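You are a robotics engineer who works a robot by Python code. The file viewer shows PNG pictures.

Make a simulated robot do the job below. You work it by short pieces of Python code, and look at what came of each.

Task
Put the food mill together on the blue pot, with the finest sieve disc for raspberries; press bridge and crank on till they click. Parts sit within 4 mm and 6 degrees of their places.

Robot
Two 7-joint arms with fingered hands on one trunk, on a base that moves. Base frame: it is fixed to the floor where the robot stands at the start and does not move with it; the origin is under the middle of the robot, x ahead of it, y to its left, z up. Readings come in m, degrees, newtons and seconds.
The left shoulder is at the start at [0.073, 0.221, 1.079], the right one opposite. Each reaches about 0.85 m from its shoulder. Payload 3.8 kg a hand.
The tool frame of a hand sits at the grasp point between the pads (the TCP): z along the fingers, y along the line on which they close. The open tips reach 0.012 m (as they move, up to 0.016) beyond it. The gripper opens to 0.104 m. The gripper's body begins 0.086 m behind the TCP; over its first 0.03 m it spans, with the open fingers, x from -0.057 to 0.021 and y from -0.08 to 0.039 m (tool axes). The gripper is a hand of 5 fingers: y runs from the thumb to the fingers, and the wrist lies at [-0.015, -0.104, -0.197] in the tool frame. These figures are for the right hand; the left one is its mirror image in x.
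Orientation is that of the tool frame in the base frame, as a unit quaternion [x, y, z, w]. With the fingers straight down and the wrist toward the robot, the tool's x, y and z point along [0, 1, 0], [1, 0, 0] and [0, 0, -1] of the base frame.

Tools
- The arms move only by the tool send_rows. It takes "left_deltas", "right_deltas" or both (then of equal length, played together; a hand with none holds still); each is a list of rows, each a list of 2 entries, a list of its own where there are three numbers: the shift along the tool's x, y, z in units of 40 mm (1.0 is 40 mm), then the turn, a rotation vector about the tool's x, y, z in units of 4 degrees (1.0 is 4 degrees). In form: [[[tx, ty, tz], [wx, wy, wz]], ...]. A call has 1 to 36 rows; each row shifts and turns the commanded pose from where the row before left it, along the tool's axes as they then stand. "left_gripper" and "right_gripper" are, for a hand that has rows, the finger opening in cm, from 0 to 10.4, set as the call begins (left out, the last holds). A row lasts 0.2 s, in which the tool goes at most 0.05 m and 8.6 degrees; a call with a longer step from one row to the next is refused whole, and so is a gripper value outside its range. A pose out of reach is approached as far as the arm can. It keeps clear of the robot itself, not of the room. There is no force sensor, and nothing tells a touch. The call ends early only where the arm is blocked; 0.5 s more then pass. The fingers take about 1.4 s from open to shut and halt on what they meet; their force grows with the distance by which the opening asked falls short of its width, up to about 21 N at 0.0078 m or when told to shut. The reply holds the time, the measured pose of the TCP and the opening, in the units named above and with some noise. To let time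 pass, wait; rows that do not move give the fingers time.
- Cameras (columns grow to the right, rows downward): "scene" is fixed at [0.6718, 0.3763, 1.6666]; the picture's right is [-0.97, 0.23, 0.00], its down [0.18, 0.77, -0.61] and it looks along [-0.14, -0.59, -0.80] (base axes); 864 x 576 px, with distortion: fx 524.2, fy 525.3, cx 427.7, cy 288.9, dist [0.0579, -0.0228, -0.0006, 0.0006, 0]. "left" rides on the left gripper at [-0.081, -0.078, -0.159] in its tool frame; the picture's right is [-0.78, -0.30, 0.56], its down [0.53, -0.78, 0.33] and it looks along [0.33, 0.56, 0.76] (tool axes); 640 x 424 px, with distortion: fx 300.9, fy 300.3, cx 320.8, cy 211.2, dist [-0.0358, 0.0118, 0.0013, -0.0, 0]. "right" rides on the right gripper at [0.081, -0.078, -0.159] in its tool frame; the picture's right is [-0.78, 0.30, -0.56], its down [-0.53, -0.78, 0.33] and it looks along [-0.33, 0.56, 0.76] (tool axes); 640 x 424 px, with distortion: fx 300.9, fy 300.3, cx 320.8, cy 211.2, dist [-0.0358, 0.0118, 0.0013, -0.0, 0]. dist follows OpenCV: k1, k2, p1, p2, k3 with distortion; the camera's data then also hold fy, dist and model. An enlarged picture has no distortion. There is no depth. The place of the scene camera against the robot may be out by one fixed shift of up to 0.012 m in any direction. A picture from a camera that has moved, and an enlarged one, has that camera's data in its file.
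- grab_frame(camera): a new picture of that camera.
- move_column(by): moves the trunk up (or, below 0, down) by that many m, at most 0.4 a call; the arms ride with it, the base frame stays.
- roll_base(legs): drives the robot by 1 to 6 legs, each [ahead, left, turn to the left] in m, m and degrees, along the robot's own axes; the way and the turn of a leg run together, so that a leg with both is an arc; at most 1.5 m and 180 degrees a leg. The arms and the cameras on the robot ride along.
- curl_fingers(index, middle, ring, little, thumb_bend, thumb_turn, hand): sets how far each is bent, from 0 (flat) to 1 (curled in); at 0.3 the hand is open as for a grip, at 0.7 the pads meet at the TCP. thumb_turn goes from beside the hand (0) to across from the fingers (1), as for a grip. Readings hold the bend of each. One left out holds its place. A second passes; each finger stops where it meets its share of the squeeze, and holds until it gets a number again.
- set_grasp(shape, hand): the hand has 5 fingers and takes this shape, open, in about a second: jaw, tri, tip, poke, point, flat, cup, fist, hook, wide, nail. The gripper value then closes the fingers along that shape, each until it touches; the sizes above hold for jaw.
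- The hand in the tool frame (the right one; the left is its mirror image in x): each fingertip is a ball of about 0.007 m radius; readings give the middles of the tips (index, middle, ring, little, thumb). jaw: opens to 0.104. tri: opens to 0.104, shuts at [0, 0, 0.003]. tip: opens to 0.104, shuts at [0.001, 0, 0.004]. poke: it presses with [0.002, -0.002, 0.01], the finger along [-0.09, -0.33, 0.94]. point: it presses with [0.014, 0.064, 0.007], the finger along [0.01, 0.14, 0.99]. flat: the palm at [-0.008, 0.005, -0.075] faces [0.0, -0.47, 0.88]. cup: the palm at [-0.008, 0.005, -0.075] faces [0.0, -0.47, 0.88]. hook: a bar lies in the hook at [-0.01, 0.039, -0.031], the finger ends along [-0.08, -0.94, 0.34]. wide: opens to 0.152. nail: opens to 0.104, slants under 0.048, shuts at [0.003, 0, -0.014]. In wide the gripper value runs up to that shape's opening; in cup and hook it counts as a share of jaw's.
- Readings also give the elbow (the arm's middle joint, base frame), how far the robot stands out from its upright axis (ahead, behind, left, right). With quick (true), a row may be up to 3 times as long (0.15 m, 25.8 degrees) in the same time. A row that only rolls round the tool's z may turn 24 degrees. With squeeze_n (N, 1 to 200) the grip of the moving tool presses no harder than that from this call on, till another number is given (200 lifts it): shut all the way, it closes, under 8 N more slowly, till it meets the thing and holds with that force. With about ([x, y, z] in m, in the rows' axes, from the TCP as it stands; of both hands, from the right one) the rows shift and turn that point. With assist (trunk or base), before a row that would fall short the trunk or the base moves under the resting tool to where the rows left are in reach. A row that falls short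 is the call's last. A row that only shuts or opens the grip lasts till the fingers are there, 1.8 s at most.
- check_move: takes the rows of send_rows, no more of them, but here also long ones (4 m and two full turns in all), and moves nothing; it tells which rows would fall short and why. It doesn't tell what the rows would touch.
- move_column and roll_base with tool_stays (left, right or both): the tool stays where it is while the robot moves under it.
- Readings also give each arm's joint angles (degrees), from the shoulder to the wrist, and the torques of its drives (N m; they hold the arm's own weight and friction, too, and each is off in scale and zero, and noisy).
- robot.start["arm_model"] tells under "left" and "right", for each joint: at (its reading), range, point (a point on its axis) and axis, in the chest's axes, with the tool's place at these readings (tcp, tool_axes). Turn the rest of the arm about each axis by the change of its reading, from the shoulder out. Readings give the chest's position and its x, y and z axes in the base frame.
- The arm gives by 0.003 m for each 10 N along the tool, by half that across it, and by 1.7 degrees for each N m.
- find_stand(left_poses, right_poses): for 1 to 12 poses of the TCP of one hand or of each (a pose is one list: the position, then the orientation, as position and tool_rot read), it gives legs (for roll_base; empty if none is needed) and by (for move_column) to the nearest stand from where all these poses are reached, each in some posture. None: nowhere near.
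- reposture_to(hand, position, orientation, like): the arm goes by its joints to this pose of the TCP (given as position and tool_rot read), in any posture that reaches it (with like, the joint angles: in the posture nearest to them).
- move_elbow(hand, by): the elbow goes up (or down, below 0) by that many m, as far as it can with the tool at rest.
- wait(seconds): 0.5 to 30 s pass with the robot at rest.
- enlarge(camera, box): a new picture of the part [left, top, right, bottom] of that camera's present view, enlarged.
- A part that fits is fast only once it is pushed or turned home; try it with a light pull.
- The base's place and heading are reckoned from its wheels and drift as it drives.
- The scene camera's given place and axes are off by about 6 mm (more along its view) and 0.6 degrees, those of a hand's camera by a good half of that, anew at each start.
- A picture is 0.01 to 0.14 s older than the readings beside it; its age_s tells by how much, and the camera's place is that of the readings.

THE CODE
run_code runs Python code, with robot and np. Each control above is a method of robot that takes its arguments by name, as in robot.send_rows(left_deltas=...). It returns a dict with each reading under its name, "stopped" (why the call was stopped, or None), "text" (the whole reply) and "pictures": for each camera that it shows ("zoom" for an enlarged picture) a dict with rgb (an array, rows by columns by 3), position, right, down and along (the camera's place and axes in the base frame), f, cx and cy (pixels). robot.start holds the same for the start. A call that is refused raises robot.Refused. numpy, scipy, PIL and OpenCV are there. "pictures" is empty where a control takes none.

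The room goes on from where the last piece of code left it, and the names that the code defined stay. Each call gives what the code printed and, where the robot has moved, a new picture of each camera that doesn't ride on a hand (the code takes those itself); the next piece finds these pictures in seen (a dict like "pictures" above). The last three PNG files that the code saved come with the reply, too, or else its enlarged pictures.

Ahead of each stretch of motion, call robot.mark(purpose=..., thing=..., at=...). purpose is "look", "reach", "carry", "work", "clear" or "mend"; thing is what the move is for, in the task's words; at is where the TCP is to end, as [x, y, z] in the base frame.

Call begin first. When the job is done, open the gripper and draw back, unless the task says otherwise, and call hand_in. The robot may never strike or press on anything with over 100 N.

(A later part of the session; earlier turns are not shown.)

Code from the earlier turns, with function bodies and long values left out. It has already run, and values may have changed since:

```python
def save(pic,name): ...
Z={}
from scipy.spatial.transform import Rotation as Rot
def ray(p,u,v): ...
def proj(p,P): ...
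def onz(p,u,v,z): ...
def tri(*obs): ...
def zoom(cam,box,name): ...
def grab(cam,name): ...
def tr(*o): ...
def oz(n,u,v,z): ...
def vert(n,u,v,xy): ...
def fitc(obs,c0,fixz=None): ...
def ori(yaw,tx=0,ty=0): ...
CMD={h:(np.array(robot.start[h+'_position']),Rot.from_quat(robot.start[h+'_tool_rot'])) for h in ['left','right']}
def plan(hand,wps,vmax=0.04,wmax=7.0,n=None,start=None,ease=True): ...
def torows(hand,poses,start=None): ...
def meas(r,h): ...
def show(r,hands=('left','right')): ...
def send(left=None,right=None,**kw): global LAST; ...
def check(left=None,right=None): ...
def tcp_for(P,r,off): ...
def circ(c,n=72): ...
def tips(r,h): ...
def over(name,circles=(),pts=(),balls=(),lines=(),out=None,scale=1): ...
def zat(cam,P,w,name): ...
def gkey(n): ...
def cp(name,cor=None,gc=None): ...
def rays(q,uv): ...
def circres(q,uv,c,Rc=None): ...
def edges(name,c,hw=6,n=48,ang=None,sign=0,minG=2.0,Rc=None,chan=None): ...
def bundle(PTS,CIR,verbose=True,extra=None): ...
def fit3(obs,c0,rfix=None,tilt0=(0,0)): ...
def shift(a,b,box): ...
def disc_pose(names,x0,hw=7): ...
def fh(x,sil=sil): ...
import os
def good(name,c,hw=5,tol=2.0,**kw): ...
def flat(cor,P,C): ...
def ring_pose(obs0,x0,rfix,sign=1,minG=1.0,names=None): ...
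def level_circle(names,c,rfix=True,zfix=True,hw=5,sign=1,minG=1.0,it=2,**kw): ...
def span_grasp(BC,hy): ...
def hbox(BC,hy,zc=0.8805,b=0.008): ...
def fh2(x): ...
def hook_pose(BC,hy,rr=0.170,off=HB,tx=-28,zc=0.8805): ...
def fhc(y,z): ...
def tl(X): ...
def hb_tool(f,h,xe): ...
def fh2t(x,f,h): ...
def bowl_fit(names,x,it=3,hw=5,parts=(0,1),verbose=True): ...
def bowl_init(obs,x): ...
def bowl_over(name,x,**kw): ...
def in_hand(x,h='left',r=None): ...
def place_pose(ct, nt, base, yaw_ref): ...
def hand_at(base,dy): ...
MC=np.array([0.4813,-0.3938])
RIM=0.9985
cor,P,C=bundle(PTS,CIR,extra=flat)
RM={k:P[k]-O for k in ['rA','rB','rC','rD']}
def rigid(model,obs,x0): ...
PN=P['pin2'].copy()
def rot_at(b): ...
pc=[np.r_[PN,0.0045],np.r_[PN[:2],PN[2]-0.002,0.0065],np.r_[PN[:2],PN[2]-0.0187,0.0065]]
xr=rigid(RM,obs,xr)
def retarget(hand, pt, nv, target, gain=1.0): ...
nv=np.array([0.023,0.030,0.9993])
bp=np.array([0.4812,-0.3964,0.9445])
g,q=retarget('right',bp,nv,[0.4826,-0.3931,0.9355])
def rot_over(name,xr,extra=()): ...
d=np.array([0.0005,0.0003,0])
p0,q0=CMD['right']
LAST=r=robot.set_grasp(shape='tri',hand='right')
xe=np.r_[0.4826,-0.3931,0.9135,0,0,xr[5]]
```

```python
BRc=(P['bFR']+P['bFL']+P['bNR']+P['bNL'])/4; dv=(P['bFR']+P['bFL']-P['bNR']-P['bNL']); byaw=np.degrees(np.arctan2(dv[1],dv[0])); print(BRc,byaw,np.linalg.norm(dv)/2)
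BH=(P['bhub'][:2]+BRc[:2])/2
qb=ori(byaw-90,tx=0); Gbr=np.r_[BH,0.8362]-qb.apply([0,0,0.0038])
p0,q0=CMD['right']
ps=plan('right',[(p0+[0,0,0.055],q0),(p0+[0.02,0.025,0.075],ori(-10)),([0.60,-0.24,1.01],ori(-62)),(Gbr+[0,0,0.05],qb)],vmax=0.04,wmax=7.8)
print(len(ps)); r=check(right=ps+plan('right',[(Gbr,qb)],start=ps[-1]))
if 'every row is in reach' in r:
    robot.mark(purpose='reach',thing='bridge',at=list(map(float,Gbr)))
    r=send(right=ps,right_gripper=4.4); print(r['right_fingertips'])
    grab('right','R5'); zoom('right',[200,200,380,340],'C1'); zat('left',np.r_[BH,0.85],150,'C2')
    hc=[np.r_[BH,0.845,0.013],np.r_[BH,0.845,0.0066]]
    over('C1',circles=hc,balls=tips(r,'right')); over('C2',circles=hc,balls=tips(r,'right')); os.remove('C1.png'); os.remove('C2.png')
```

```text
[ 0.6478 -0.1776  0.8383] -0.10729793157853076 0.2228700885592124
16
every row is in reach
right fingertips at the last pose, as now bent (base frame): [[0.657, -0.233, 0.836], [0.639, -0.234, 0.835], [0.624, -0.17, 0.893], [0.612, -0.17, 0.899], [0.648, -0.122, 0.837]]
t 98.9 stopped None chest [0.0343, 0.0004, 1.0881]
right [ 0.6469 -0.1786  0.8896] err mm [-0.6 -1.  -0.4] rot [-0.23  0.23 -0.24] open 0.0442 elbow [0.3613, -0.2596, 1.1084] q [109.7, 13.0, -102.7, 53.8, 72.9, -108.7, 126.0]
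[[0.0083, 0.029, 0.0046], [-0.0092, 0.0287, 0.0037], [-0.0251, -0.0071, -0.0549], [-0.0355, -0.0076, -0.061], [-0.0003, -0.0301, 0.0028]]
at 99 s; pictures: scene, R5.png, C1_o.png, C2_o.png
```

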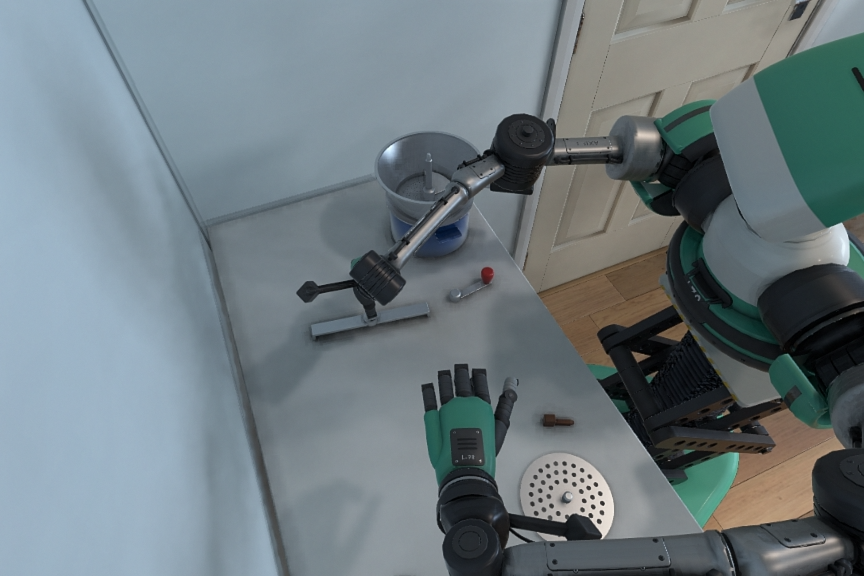

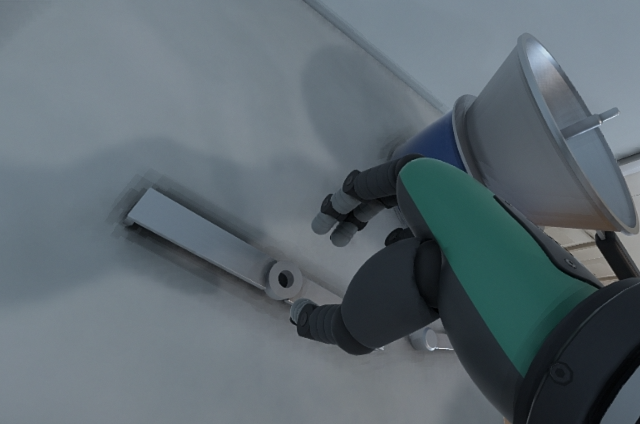

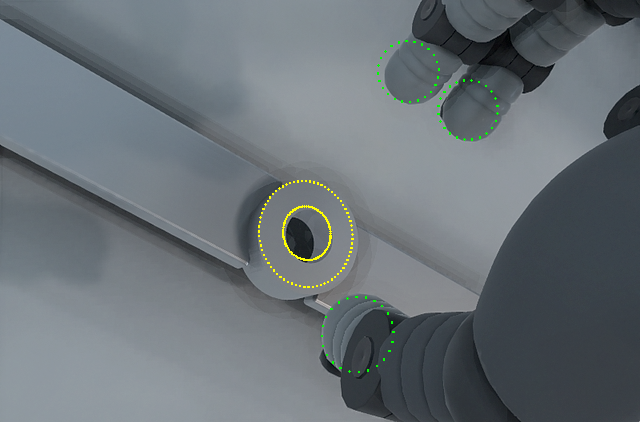

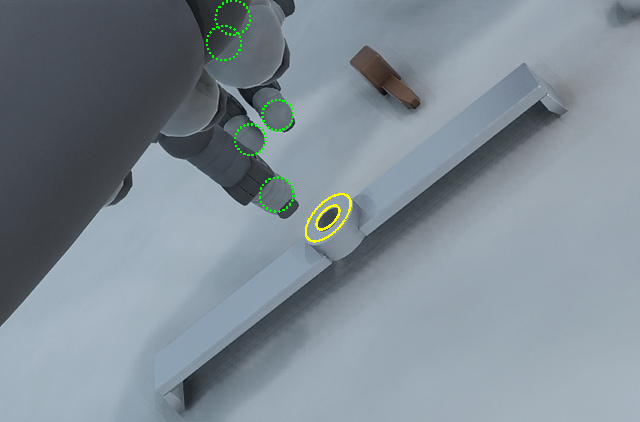

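```python
zoom('scene',[350,110,520,260],'C3'); print('bowl shift px',shift('v5','C3',(180,90,330,400)))
zoom('right',[450,20,640,250],'C4'); rot_over('C4',xe,[np.r_[MC,RIM,0.1006],np.r_[MC,RIM,0.1068],C['potrim']]); os.remove('C3.png'); os.remove('C4.png')
ps=plan('right',[(Gbr+[0.0004,0.0006,0],qb)],vmax=0.02)
r=send(right=ps)
p,q=meas(r,'right'); print('hub in tool',q.inv().apply(np.r_[BH,0.8362]-p))
if not r['stopped']:
    r=send(right=[CMD['right']],right_gripper=1.5,squeeze_n=200); print(r['right_fingertips'],r['right_bend'])
zoom('right',[200,180,400,330],'C5'); zat('left',np.r_[BH,0.84],150,'C6')
over('C5',circles=hc,balls=tips(r,'right'),pts=[P['bFR'],P['bFL']]); over('C6',circles=hc,pts=[P[k] for k in ['bFR','bFL','bNR','bNL']]); os.remove('C5.png'); os.remove('C6.png')
```

```text
bowl shift px ((0.027415830658867435, -0.08426364000015951), 0.819323631922404)
t 100.2 stopped None chest [0.0341, 0.0003, 1.0883]
right [ 0.6481 -0.1775  0.8397] err mm [ 0.2 -0.5 -0.3] rot [-0.23  0.11 -0.12] open 0.0442 elbow [0.3636, -0.2575, 1.0858] q [105.5, 12.3, -105.0, 52.8, 72.3, -104.3, 128.1]
hub in tool [-0.0006  0.0001  0.0035]
t 101.5 stopped None chest [0.0342, 0.0002, 1.0883]
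right [ 0.6482 -0.1774  0.84  ] err mm [ 0.3 -0.4 -0. ] rot [-0.23  0.11 -0.12] open 0.0231 elbow [0.3622, -0.2544, 1.089] q [105.6, 12.4, -104.9, 52.9, 72.3, -104.3, 128.2]
[[0.0083, 0.018, 0.0035], [-0.0095, 0.0178, 0.0027], [-0.0236, -0.008, -0.0614], [-0.0359, -0.0074, -0.0677], [-0.0004, -0.0172, 0.0021]] [0.62, 0.62, 0.99, 1.0, 0.61, 1.0]
at 102 s; pictures: scene, C4_o.png, C5_o.png, C6_o.png
```

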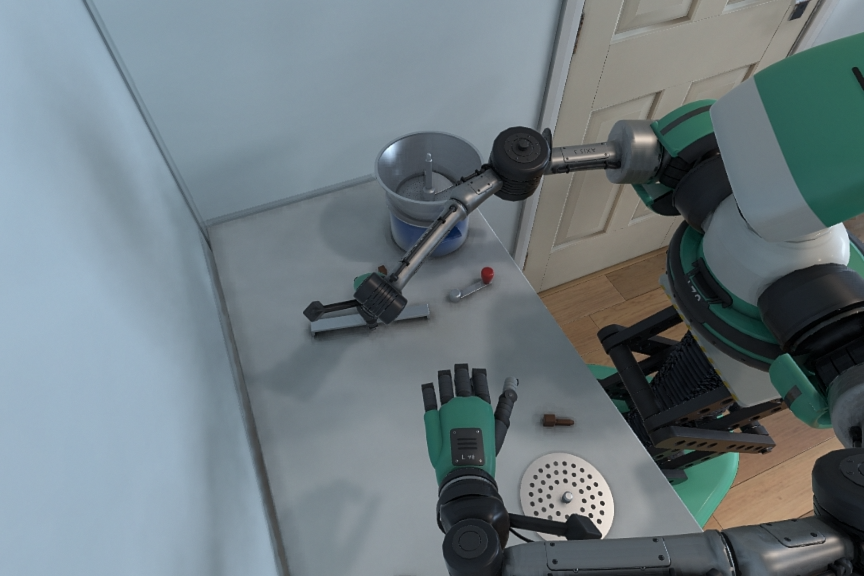

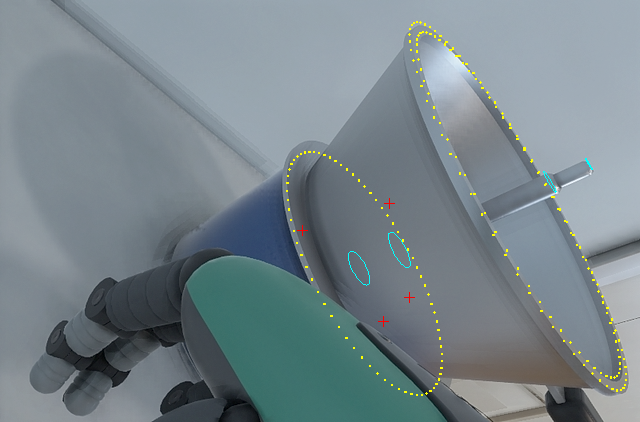

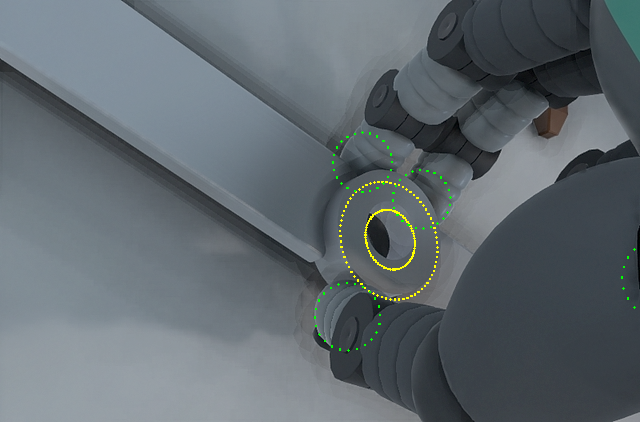

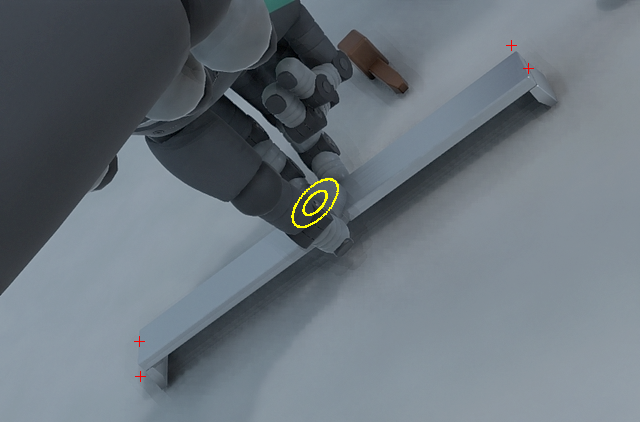

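```python
SH=np.array([0.4827,-0.3930]); qm=ori(-30)
ht=np.array([0.0,0.0012,-0.005])   # hub top centre in the tool frame
p0,q0=CMD['right']
Hov=np.r_[SH,1.053]-qm.apply(ht)
ps=plan('right',[(p0+[0,0,0.05],q0),([0.62,-0.215,1.02],ori(-78)),([0.53,-0.335,1.075],ori(-45)),(Hov+[0,0,0.012],qm),(Hov,qm)],vmax=0.033,wmax=6)
print(len(ps)); r=check(right=ps+plan('right',[(Hov-[0,0,0.05],qm)],start=ps[-1]))
if 'every row is in reach' in r:
    robot.mark(purpose='carry',thing='bridge',at=list(map(float,Hov-[0,0,0.035])))
    r=send(right=ps); print(r['right_fingertips'],r['right_bend'])
    zoom('right',[60,100,460,400],'D1'); zoom('scene',[350,80,510,230],'D2'); zat('left',np.r_[SH,1.03],130,'D3')
```

```text
17
every row is in reach
right fingertips at the last pose, as now bent (base frame): [[0.501, -0.395, 0.995], [0.493, -0.41, 0.995], [0.463, -0.41, 1.06], [0.458, -0.421, 1.065], [0.467, -0.384, 0.996]]
t 105.4 stopped None chest [0.0343, -0.0002, 1.089]
right [ 0.4825 -0.3932  1.0478] err mm [ 0.8 -0.8 -0.2] rot [ 0.16 -0.04  0.  ] open 0.0223 elbow [0.1234, -0.5062, 1.1171] q [146.8, 83.5, -106.9, 116.9, 73.8, -93.7, 58.4]
[[0.0071, 0.0183, 0.0043], [-0.0094, 0.0167, 0.0029], [-0.0251, -0.0035, -0.0654], [-0.0368, -0.0066, -0.0714], [-0.0004, -0.0172, 0.0021]] [0.62, 0.63, 1.0, 1.0, 0.61, 1.0]
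at 105 s; pictures: scene, D1.png, D2.png, D3.png
```

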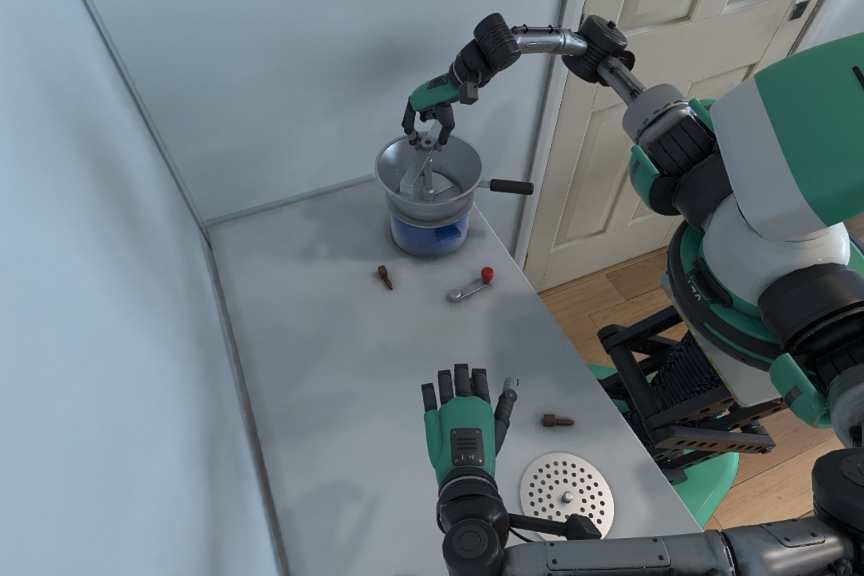

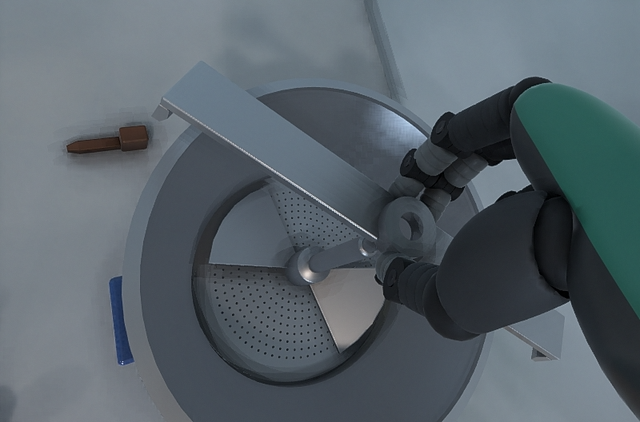

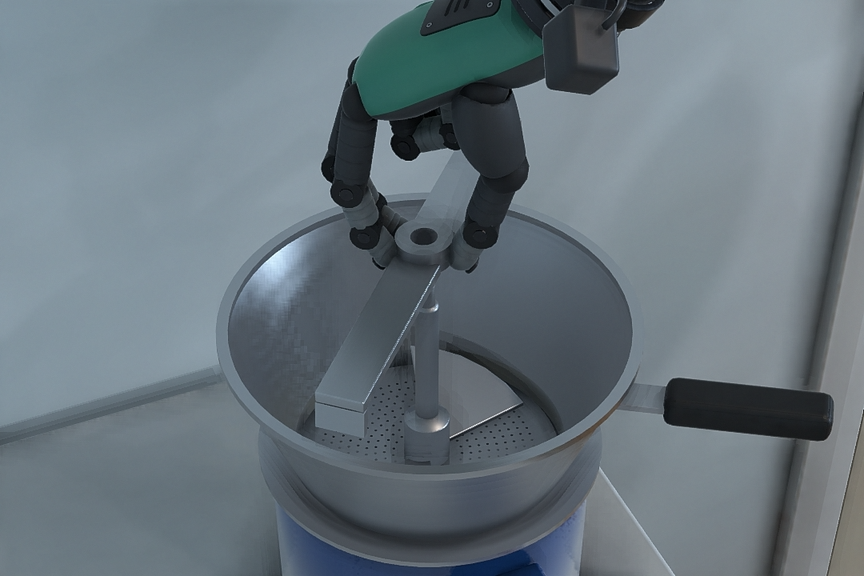

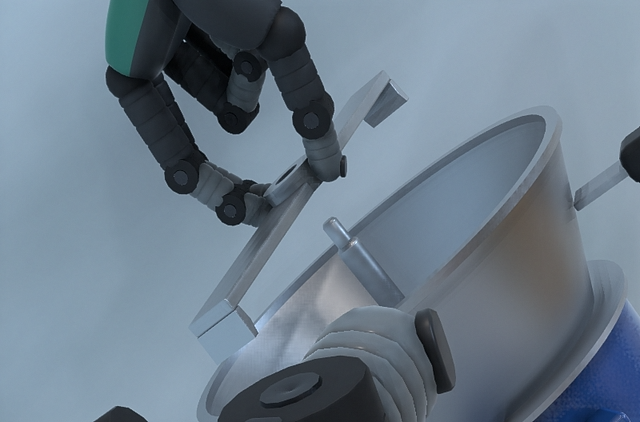

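```python
BRM={'hub':np.zeros(3),'NT':np.array([0.1114,0.0118,-0.0068]),'NF':np.array([0.1114,-0.0118,-0.0068]),'FT':np.array([-0.1114,0.0118,-0.0068]),'FF':np.array([-0.1114,-0.0118,-0.0068])}
obs=[('D1','NF',201,60),('D1','NT',161,98),('D1','FT',560,358),('D1','FF',564,316),('D1','hub',411,227),('D2','NF',315,392),('D2','NT',364,402),('D2','hub',424,236)]
xg=rigid(BRM,obs,np.r_[SH,1.053,0,0,np.radians(60)])
cm=level_circle(['D1'],np.r_[MC,RIM,0.1006],sign=1); cm2=level_circle(['D2'],np.r_[MC,RIM,0.1006],sign=1); cm3=level_circle(['D1','D2'],np.r_[MC,RIM,0.1006],sign=1,zfix=False)
print('shaft top',tr(('B2',424,204),('B1',467,138),('C4',590,167)),tr(('B2',424,204),('B1',467,138)))
def br_over(name,x,extra=(),**kw):
    Rr=Rot.from_rotvec(x[3:]); a=np.linspace(0,2*np.pi,49); E=np.c_[np.cos(a),np.sin(a),0*a]
    over(name,lines=[x[:3]+Rr.apply(E*rr) for rr in (0.0066,0.0132)]+[x[:3]+Rr.apply([BRM[k] for k in ['NT','NF','FF','FT','NT']])],circles=list(extra),**kw)
zoom('right',[255,215,362,286],'D4'); zoom('scene',[392,122,464,182],'D5')
sc=[np.r_[SH,1.0255,0.003],np.r_[SH,1.0105,0.006],np.r_[SH,0.938,0.012],np.r_[MC,RIM,0.1068]]
br_over('D4',xg,sc); br_over('D5',xg,sc); br_over('D3',xg,sc)
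```

```text
origin [ 0.484  -0.3929  1.0534] axis [ 0.0327 -0.0015  0.9995] tilt 1.9 yaw 56.5 res mm [-0.1  0.2  0.1  0.1 -0.4  0.5 -0.2 -0.1  0.1 -0.7  0.2 -0.1  0.1  0.4 -0.1 -0.7]
level circle [ 0.481  -0.3931  0.9985  0.1006] med res 0.3 {'D1': 50}
level circle [ 0.4812 -0.3933  0.9985  0.1006] med res 0.24 {'D2': 79}
level circle [ 0.4811 -0.3931  0.9988  0.1006] med res 0.24 {'D1': 50, 'D2': 80}
shaft top (array([ 0.4826, -0.3916,  1.0258]), [0.0004, 0.0003, 0.0007]) (array([ 0.4827, -0.3917,  1.0262]), [0.0001, 0.0001])
at 105 s; pictures: D4_o.png, D5_o.png, D3_o.png
```

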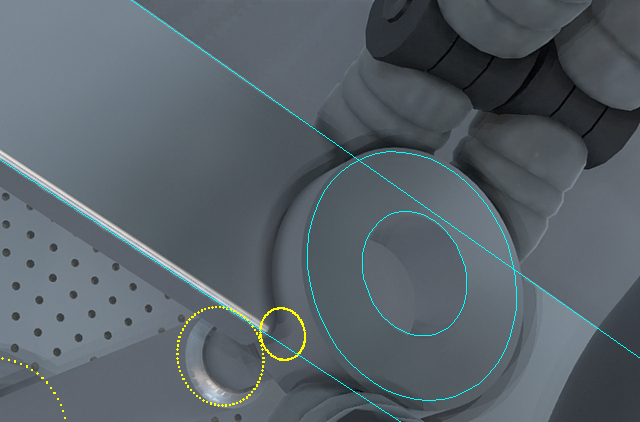

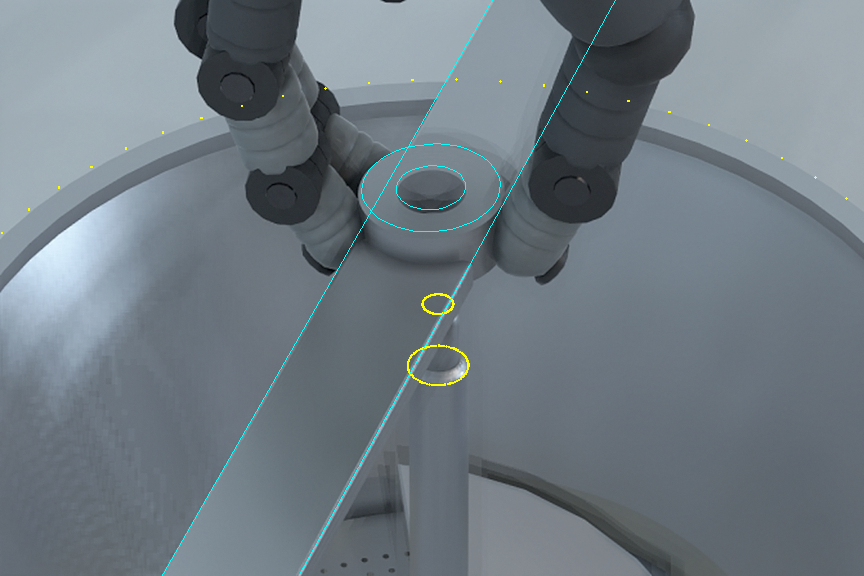

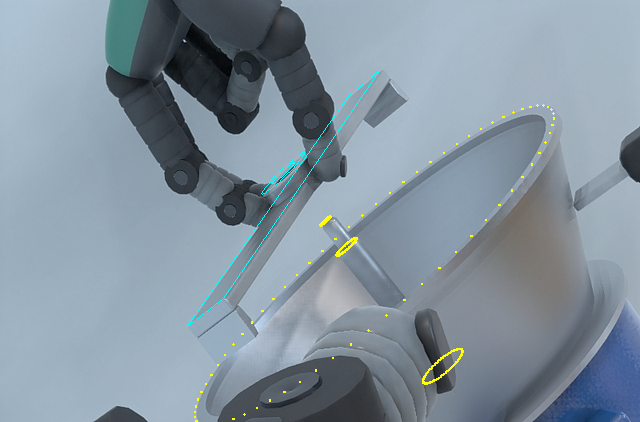

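```python
nv=Rot.from_rotvec(xg[3:]).apply([0,0,1])
g1,q1=retarget('right',xg[:3],nv,[0.4821,-0.3929,1.043]); g2,_=retarget('right',xg[:3],nv,[0.4818,-0.3931,1.027])
r=send(right=plan('right',[(g1,q1),(g2,q1)],vmax=0.006,wmax=1.2))
zoom('right',[60,100,460,400],'D1'); zoom('scene',[360,100,500,225],'D2'); zat('left',np.r_[SH,1.01],130,'D3')
xe2=np.r_[0.4818,-0.3931,1.027,0,0,xg[5]]
br_over('D1',xe2,sc[:1]); br_over('D2',xe2,sc[:1]); os.remove('D1.png'); os.remove('D2.png')
```

```text
t 107.1 stopped None chest [0.0342, -0.0002, 1.089]
right [ 0.4809 -0.3924  1.0219] err mm [1.3 0.2 0.3] rot [-0.22  0.11 -0.1 ] open 0.0223 elbow [0.1085, -0.5115, 1.1013] q [144.2, 87.1, -107.8, 121.3, 69.8, -90.5, 60.3]
at 107 s; pictures: scene, D3.png, D1_o.png, D2_o.png
```

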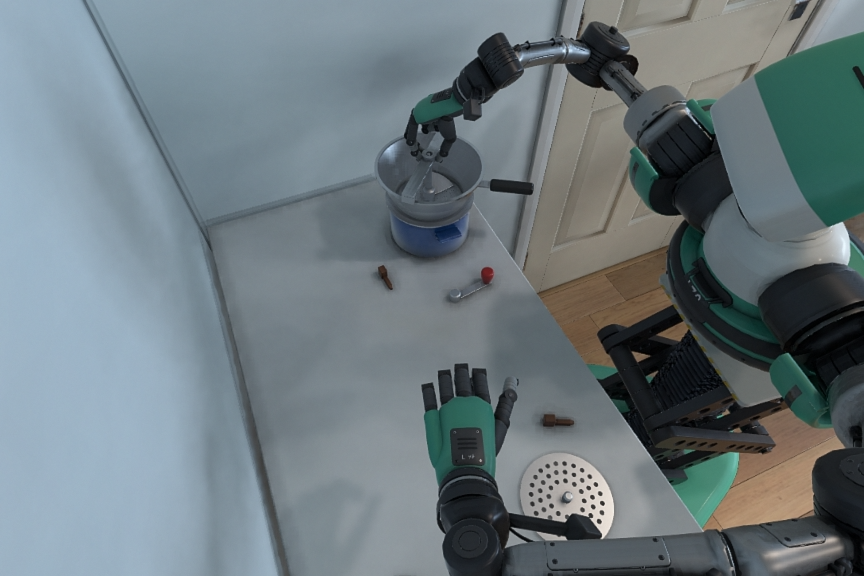

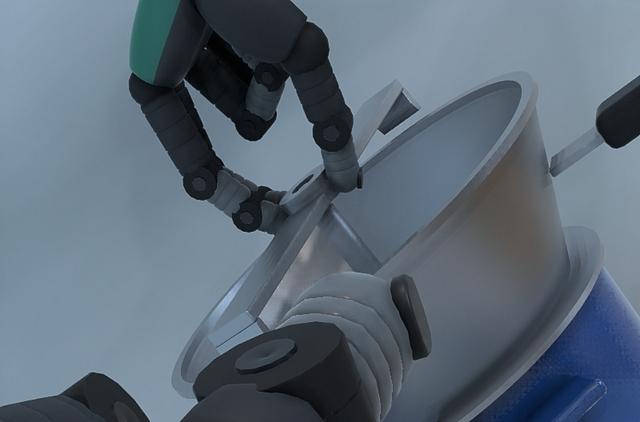

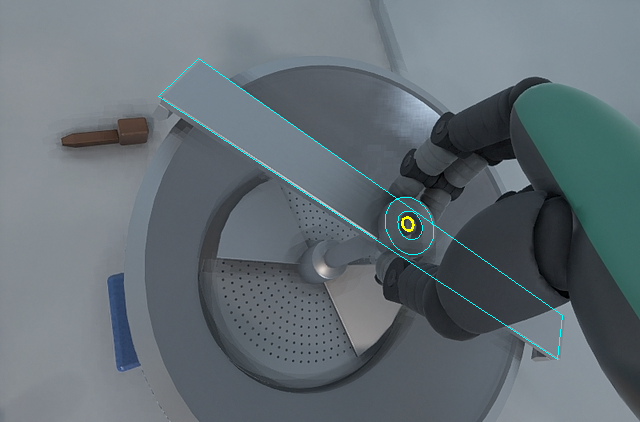

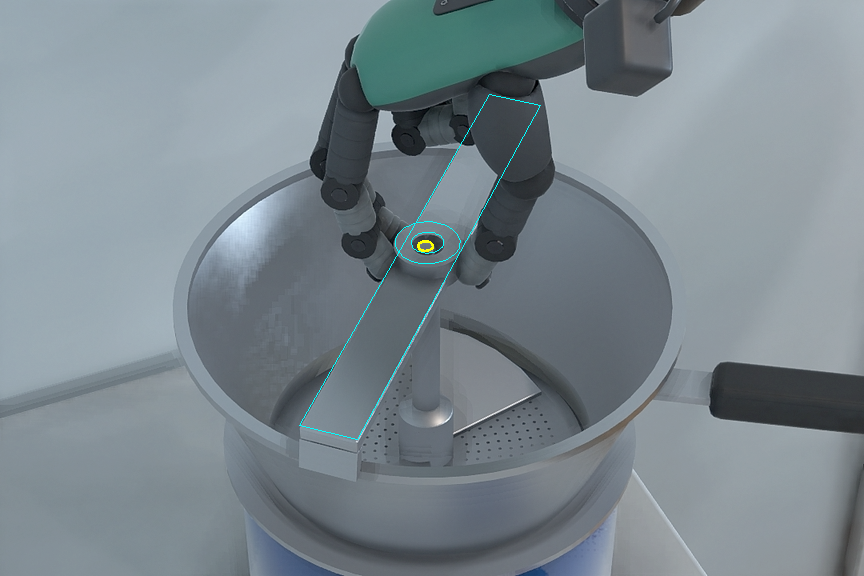

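```python
p0,q0=CMD['right']
r=send(right=plan('right',[(p0+[-0.0006,-0.0003,-0.004],q0),(p0+[-0.0008,-0.0004,-0.016],q0)],vmax=0.004)); print(r['right_fingertips'],r['right_joint torques'])
zoom('right',[60,100,460,400],'D1'); zoom('scene',[360,100,500,225],'D2'); zat('left',np.r_[SH,1.01],130,'D3')
xe2=np.r_[0.4813,-0.3933,1.011,0,0,xg[5]]
br_over('D1',xe2,sc[:1]); br_over('D2',xe2,sc[:1]); os.remove('D1.png'); os.remove('D2.png')
```

```text
t 108.8 stopped None chest [0.034, -0.0001, 1.089]
right [ 0.4793 -0.3928  1.0083] err mm [0.5 0.2 2.7] rot [-0.32  0.05 -0.  ] open 0.022 elbow [0.1057, -0.5114, 1.0967] q [142.6, 88.5, -108.4, 122.6, 68.2, -89.0, 61.0]
[[0.0091, 0.0181, 0.0034], [-0.0094, 0.0167, 0.0029], [-0.0251, -0.0035, -0.0654], [-0.0368, -0.0066, -0.0714], [-0.0004, -0.0172, 0.0021]] [6.02, -6.97, 5.81, -0.03, -0.59, 0.21, -0.03]
at 109 s; pictures: scene, D3.png, D1_o.png, D2_o.png
```

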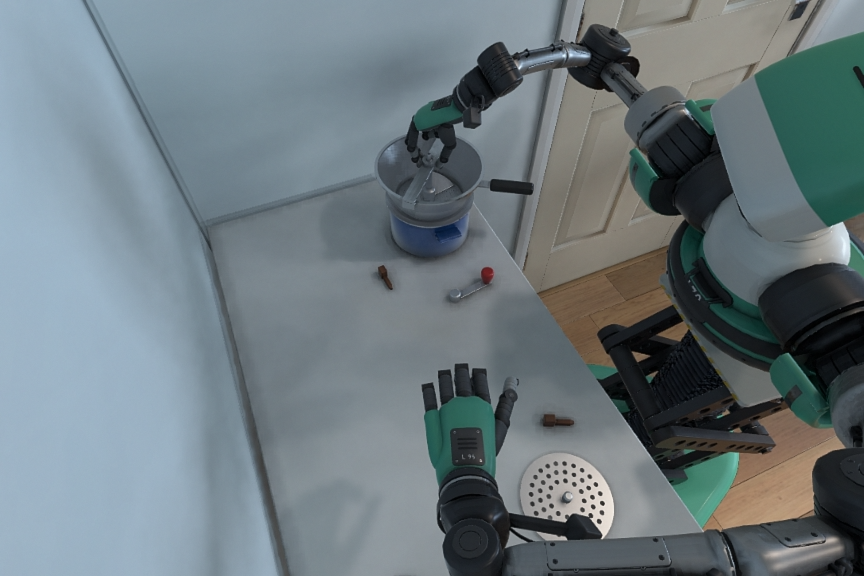

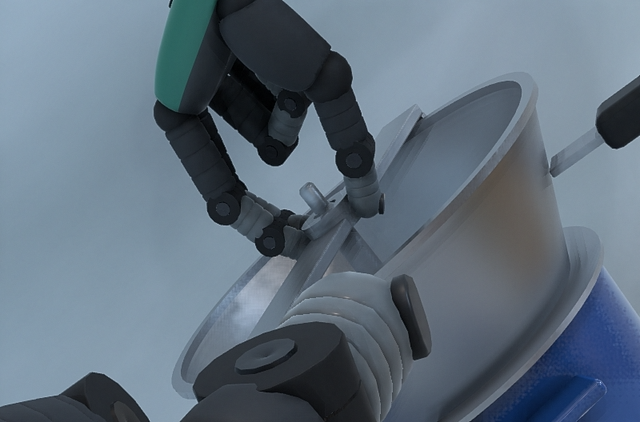

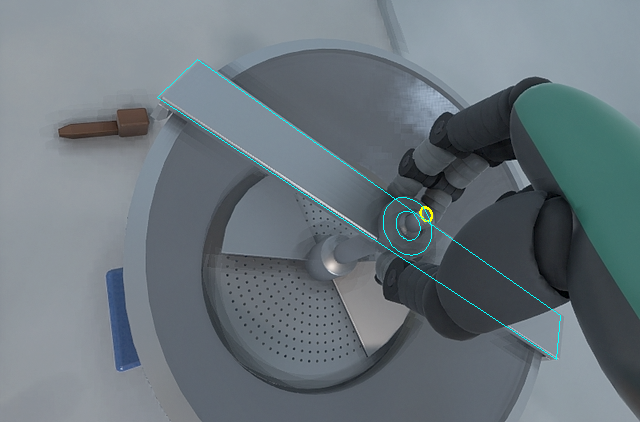

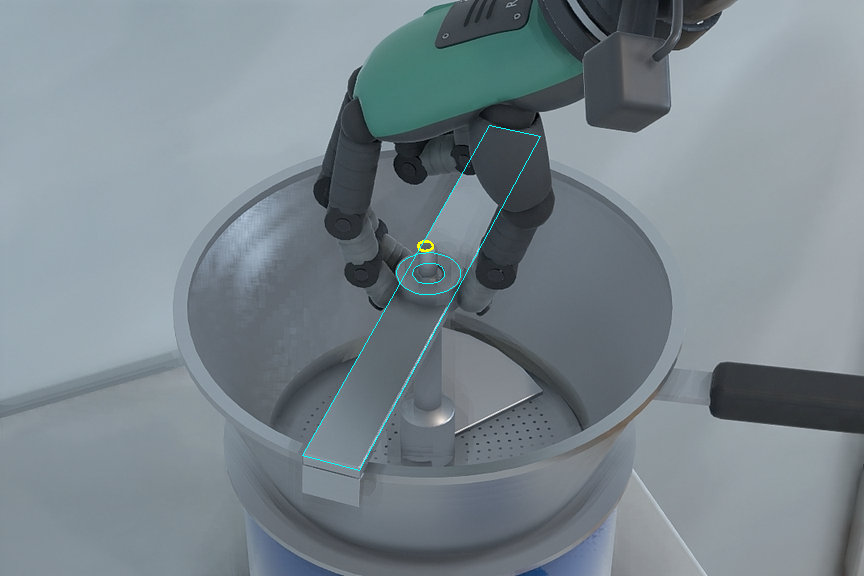

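```python
zoom('right',[130,120,240,200],'E1'); zoom('right',[340,295,450,375],'E2'); zoom('scene',[385,180,450,222],'E3')
xg2=rigid(BRM,[('D1','NF',201,60),('D1','NT',161,98),('D1','FT',560,358),('D1','FF',564,316),('D1','hub',411,227),('D2','NF',303,455),('D2','NT',360,469),('D2','hub',428,271)],xe2)
```

```text
origin [ 0.4812 -0.3944  1.0115] axis [-0.0009  0.0079  1.    ] tilt 0.5 yaw 56.5 res mm [-0.4  0.5 -0.2  0.4 -0.2  0.4  0.  -0.2  0.  -0.7 -0.2 -0.4 -0.4 -0.2  0.1 -0.1]
at 109 s; pictures: E1.png, E2.png, E3.png
```

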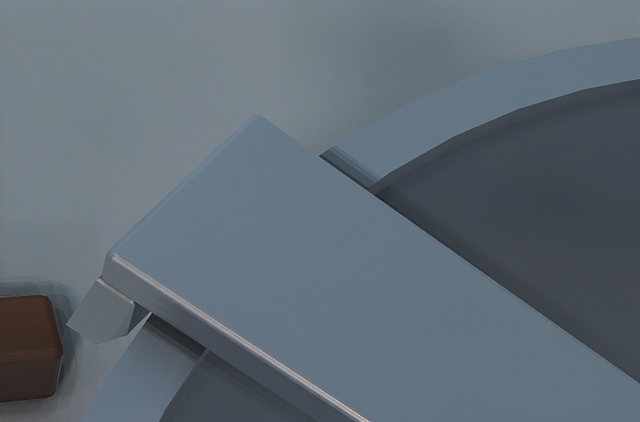

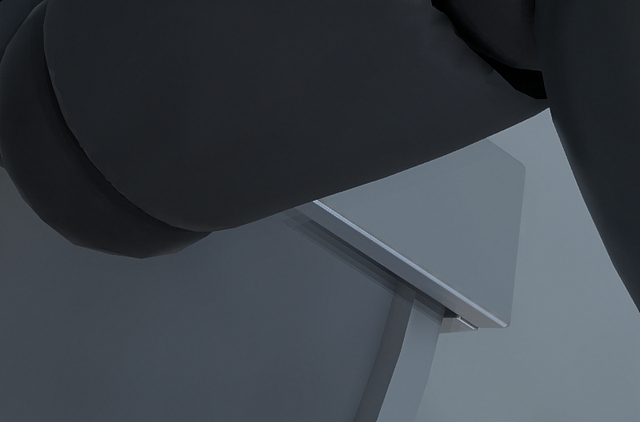

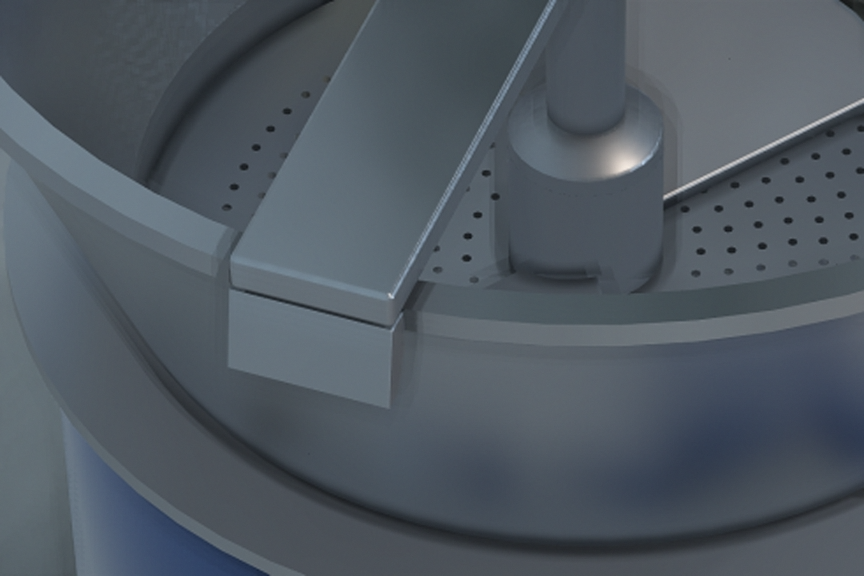

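```python
robot.mark(purpose='work',thing='bridge',at=list(map(float,CMD['right'][0]-[0,0,0.004])))
p0,q0=CMD['right']
r=send(right=plan('right',[(p0+[0,0,-0.004],q0)],vmax=0.0015,ease=False)); print(r['right_fingertips'],r['right_joint torques'])
zoom('right',[130,120,240,200],'E4'); zoom('scene',[385,180,450,222],'E6'); zoom('right',[255,215,362,286],'E5')
print('scene shift px',shift('E3','E6',(200,200,430,430)),'px/mm',Z['E6']['f']/0.99/1000)
```

```text
t 109.6 stopped None chest [0.0336, -0.0006, 1.0878]
right [ 0.4792 -0.3941  1.0049] err mm [ 0.4 -1.1  3.3] rot [-0.36 -0.11 -0.  ] open 0.0228 elbow [0.1047, -0.5137, 1.0943] q [142.3, 88.7, -108.4, 122.8, 67.9, -88.7, 61.2]
[[0.0098, 0.0176, 0.0041], [-0.0094, 0.0167, 0.0029], [-0.0251, -0.0035, -0.0654], [-0.0368, -0.0066, -0.0714], [-0.0004, -0.0172, 0.0021]] [4.34, -6.79, 3.9, 0.51, 0.04, 0.0, -0.09]
scene shift px ((2.0673285788620035, 6.2648897127837415), 0.959369838502672) px/mm 7.041313131313131
at 110 s; pictures: scene, E4.png, E6.png, E5.png
```

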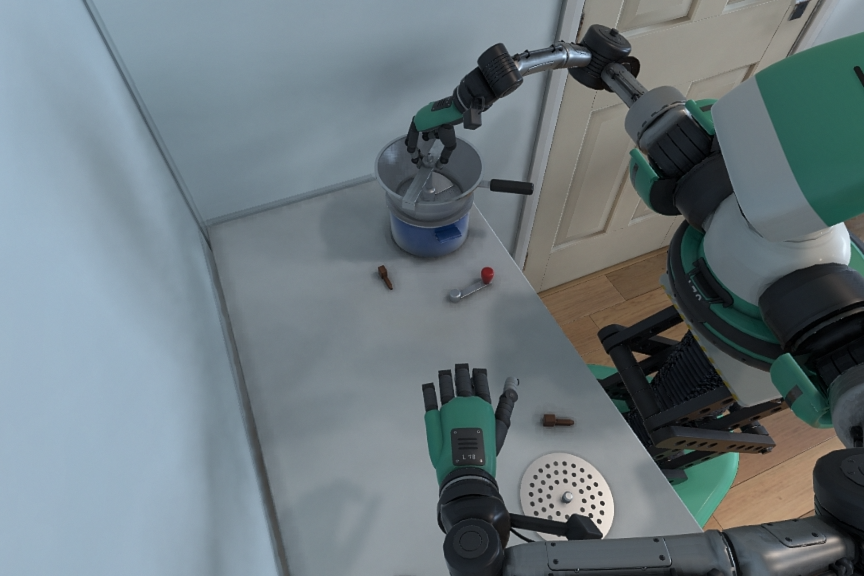

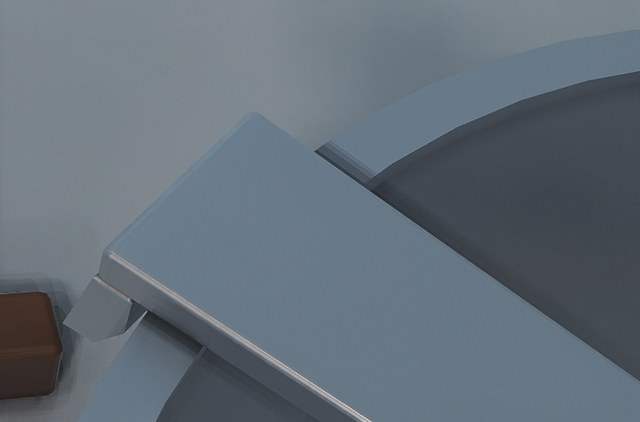

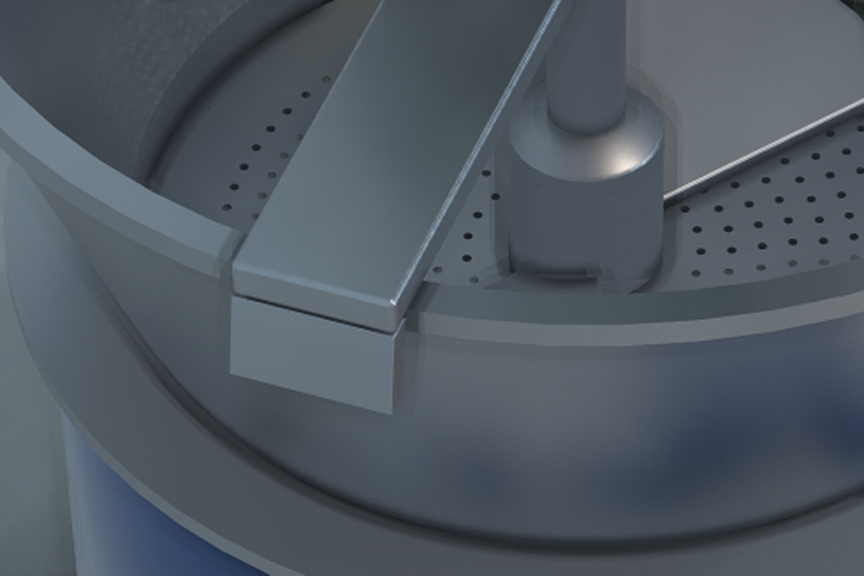

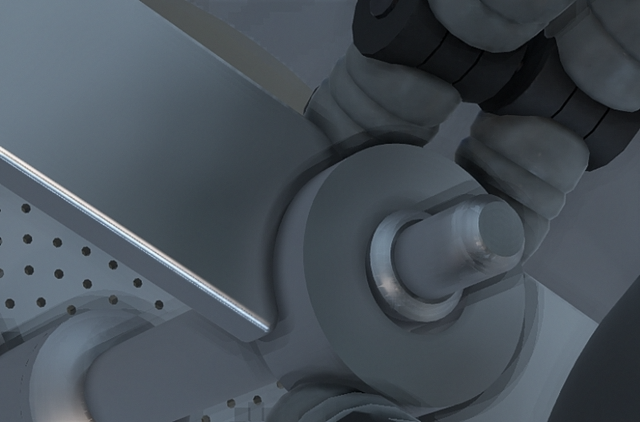

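```python
AM=robot.start['arm_model']
def jac(r,h='right'):
    m=AM[h]; q=np.radians(np.array(r[h+'_joint angles'])-m['at']); Rr=np.eye(3); t=np.zeros(3); pts=[]; axs=[]
    for i in range(7):
        p_=Rr@np.array(m['point'][i])+t; a=Rr@np.array(m['axis'][i]); pts.append(p_); axs.append(a)
        Ri=Rot.from_rotvec(a*q[i]).as_matrix(); Rr=Ri@Rr; t=Ri@(t-p_)+p_
    tcp=Rr@np.array(m['tcp'])+t; Cx=np.array(r['chest axes'])
    J=np.array([np.cross(a,tcp-p_) for a,p_ in zip(axs,pts)])
    return J@Cx.T, Cx@tcp+np.array(r['chest position'])
print(jac(LAST)[1],LAST['right_position'],jac(LAST)[0][:,2])
LOG=[(LAST['right_position'][2],CMD['right'][0][2],LAST['right_joint torques'])]
robot.mark(purpose='work',thing='bridge',at=list(map(float,CMD['right'][0]-[0,0,0.004])))
p0,q0=CMD['right']
r=send(right=plan('right',[(p0+[0,0,-0.004],q0)],vmax=0.0015,ease=False)); print(r['right_fingertips'],r['right_joint torques']); LOG.append((r['right_position'][2],CMD['right'][0][2],r['right_joint torques']))
zoom('right',[130,120,240,200],'E7'); zoom('scene',[385,180,450,222],'E8'); zoom('right',[255,215,362,286],'E9')
print('scene shift px',shift('E6','E8',(200,200,430,430)), 'rim',shift('E6','E8',(450,250,860,400)))
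```

```text
[ 0.4721 -0.3941  1.2027] [0.4792, -0.3941, 1.0049] [ 0.3998 -0.1564  0.398  -0.0888 -0.1224  0.1326  0.0208]
t 110.3 stopped None chest [0.0331, -0.0004, 1.0878]
right [ 0.4796 -0.3932  1.0048] err mm [ 0.8 -0.2  7.2] rot [-0.3  -0.21 -0.1 ] open 0.0235 elbow [0.1057, -0.5113, 1.0971] q [142.0, 88.7, -108.4, 122.9, 67.6, -88.4, 61.3]
[[0.0102, 0.0176, 0.0025], [-0.0087, 0.0167, 0.0024], [-0.0251, -0.0035, -0.0654], [-0.0368, -0.0066, -0.0714], [-0.0004, -0.0172, 0.0021]] [2.73, -6.54, 2.22, 0.43, 0.3, -0.03, -0.1]
scene shift px ((-0.02664980314507659, 0.011283347698636703), 1.0453811438878378) rim ((0.04495661717945154, -0.018325058930400928), 0.9584466892995952)
at 110 s; pictures: scene, E7.png, E8.png, E9.png
```

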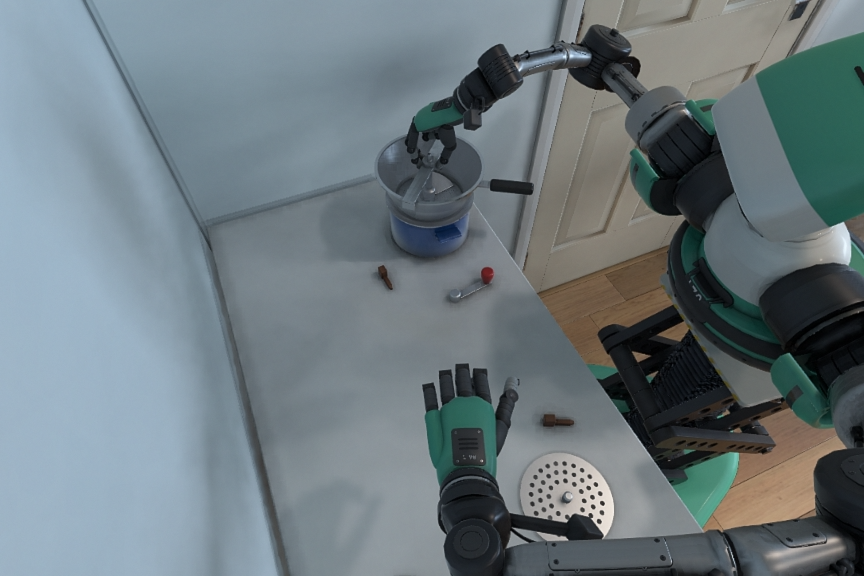

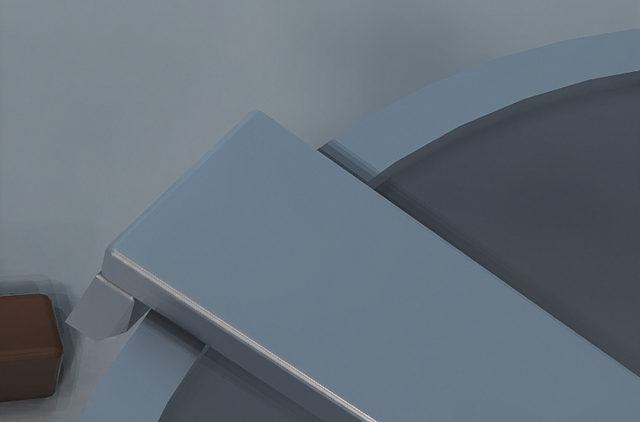

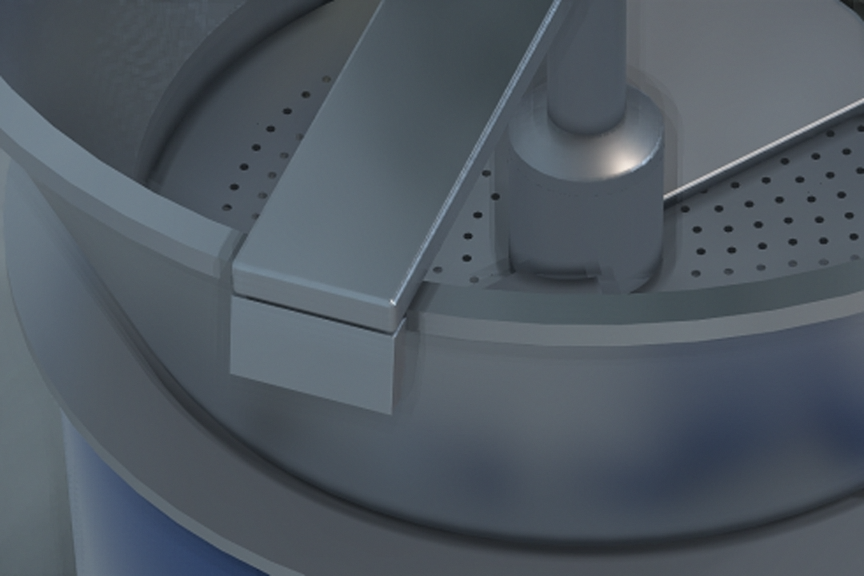

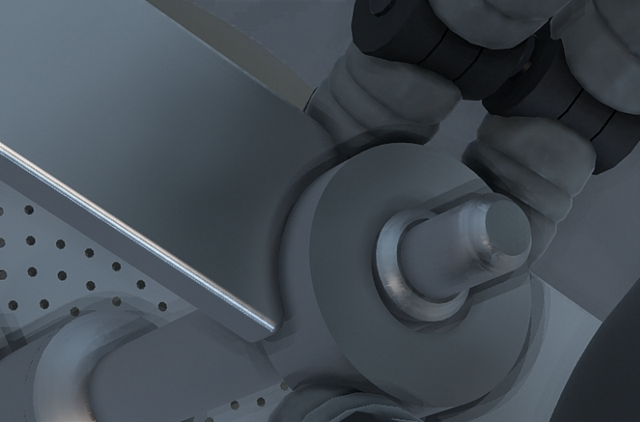

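```python
p0,q0=CMD['right']; tgt=np.r_[p0[:2],1.0095]
robot.mark(purpose='work',thing='bridge',at=list(map(float,tgt)))
r=send(right=plan('right',[(tgt,q0)],vmax=0.003,ease=False)); print(r['right_fingertips'],r['right_joint torques']); LOG.append((r['right_position'][2],CMD['right'][0][2],r['right_joint torques']))
zoom('right',[130,120,240,200],'F1'); zoom('scene',[385,180,450,222],'F2'); zoom('right',[255,215,362,286],'F3')
print('bridge shift px',shift('E8','F2',(230,240,400,420)), 'rim',shift('E8','F2',(450,250,860,400)),'flange',shift('E8','F2',(60,380,400,576)))
```

```text
t 111.5 stopped None chest [0.0343, -0.0005, 1.0895]
right [ 0.4788 -0.3931  1.0067] err mm [ 0.  -0.1 -2.8] rot [-0.24  0.36 -0.  ] open 0.0228 elbow [0.1061, -0.5121, 1.0954] q [142.1, 88.3, -107.7, 122.4, 68.5, -89.3, 60.8]
[[0.0102, 0.0176, 0.0025], [-0.0081, 0.0166, 0.0034], [-0.0251, -0.0035, -0.0654], [-0.0368, -0.0066, -0.0714], [-0.0004, -0.0172, 0.0021]] [10.38, -8.08, 9.22, -1.0, -1.73, 1.03, 0.03]
bridge shift px ((0.29659531367350667, -8.686418136983121), 0.21286656185432717) rim ((-2.988067498623252, -2.470075860808535), 0.6383483433429106) flange ((-1.429832390950338, -5.135633414297715), 0.4217188220024109)
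at 111 s; pictures: scene, F1.png, F2.png, F3.png
```

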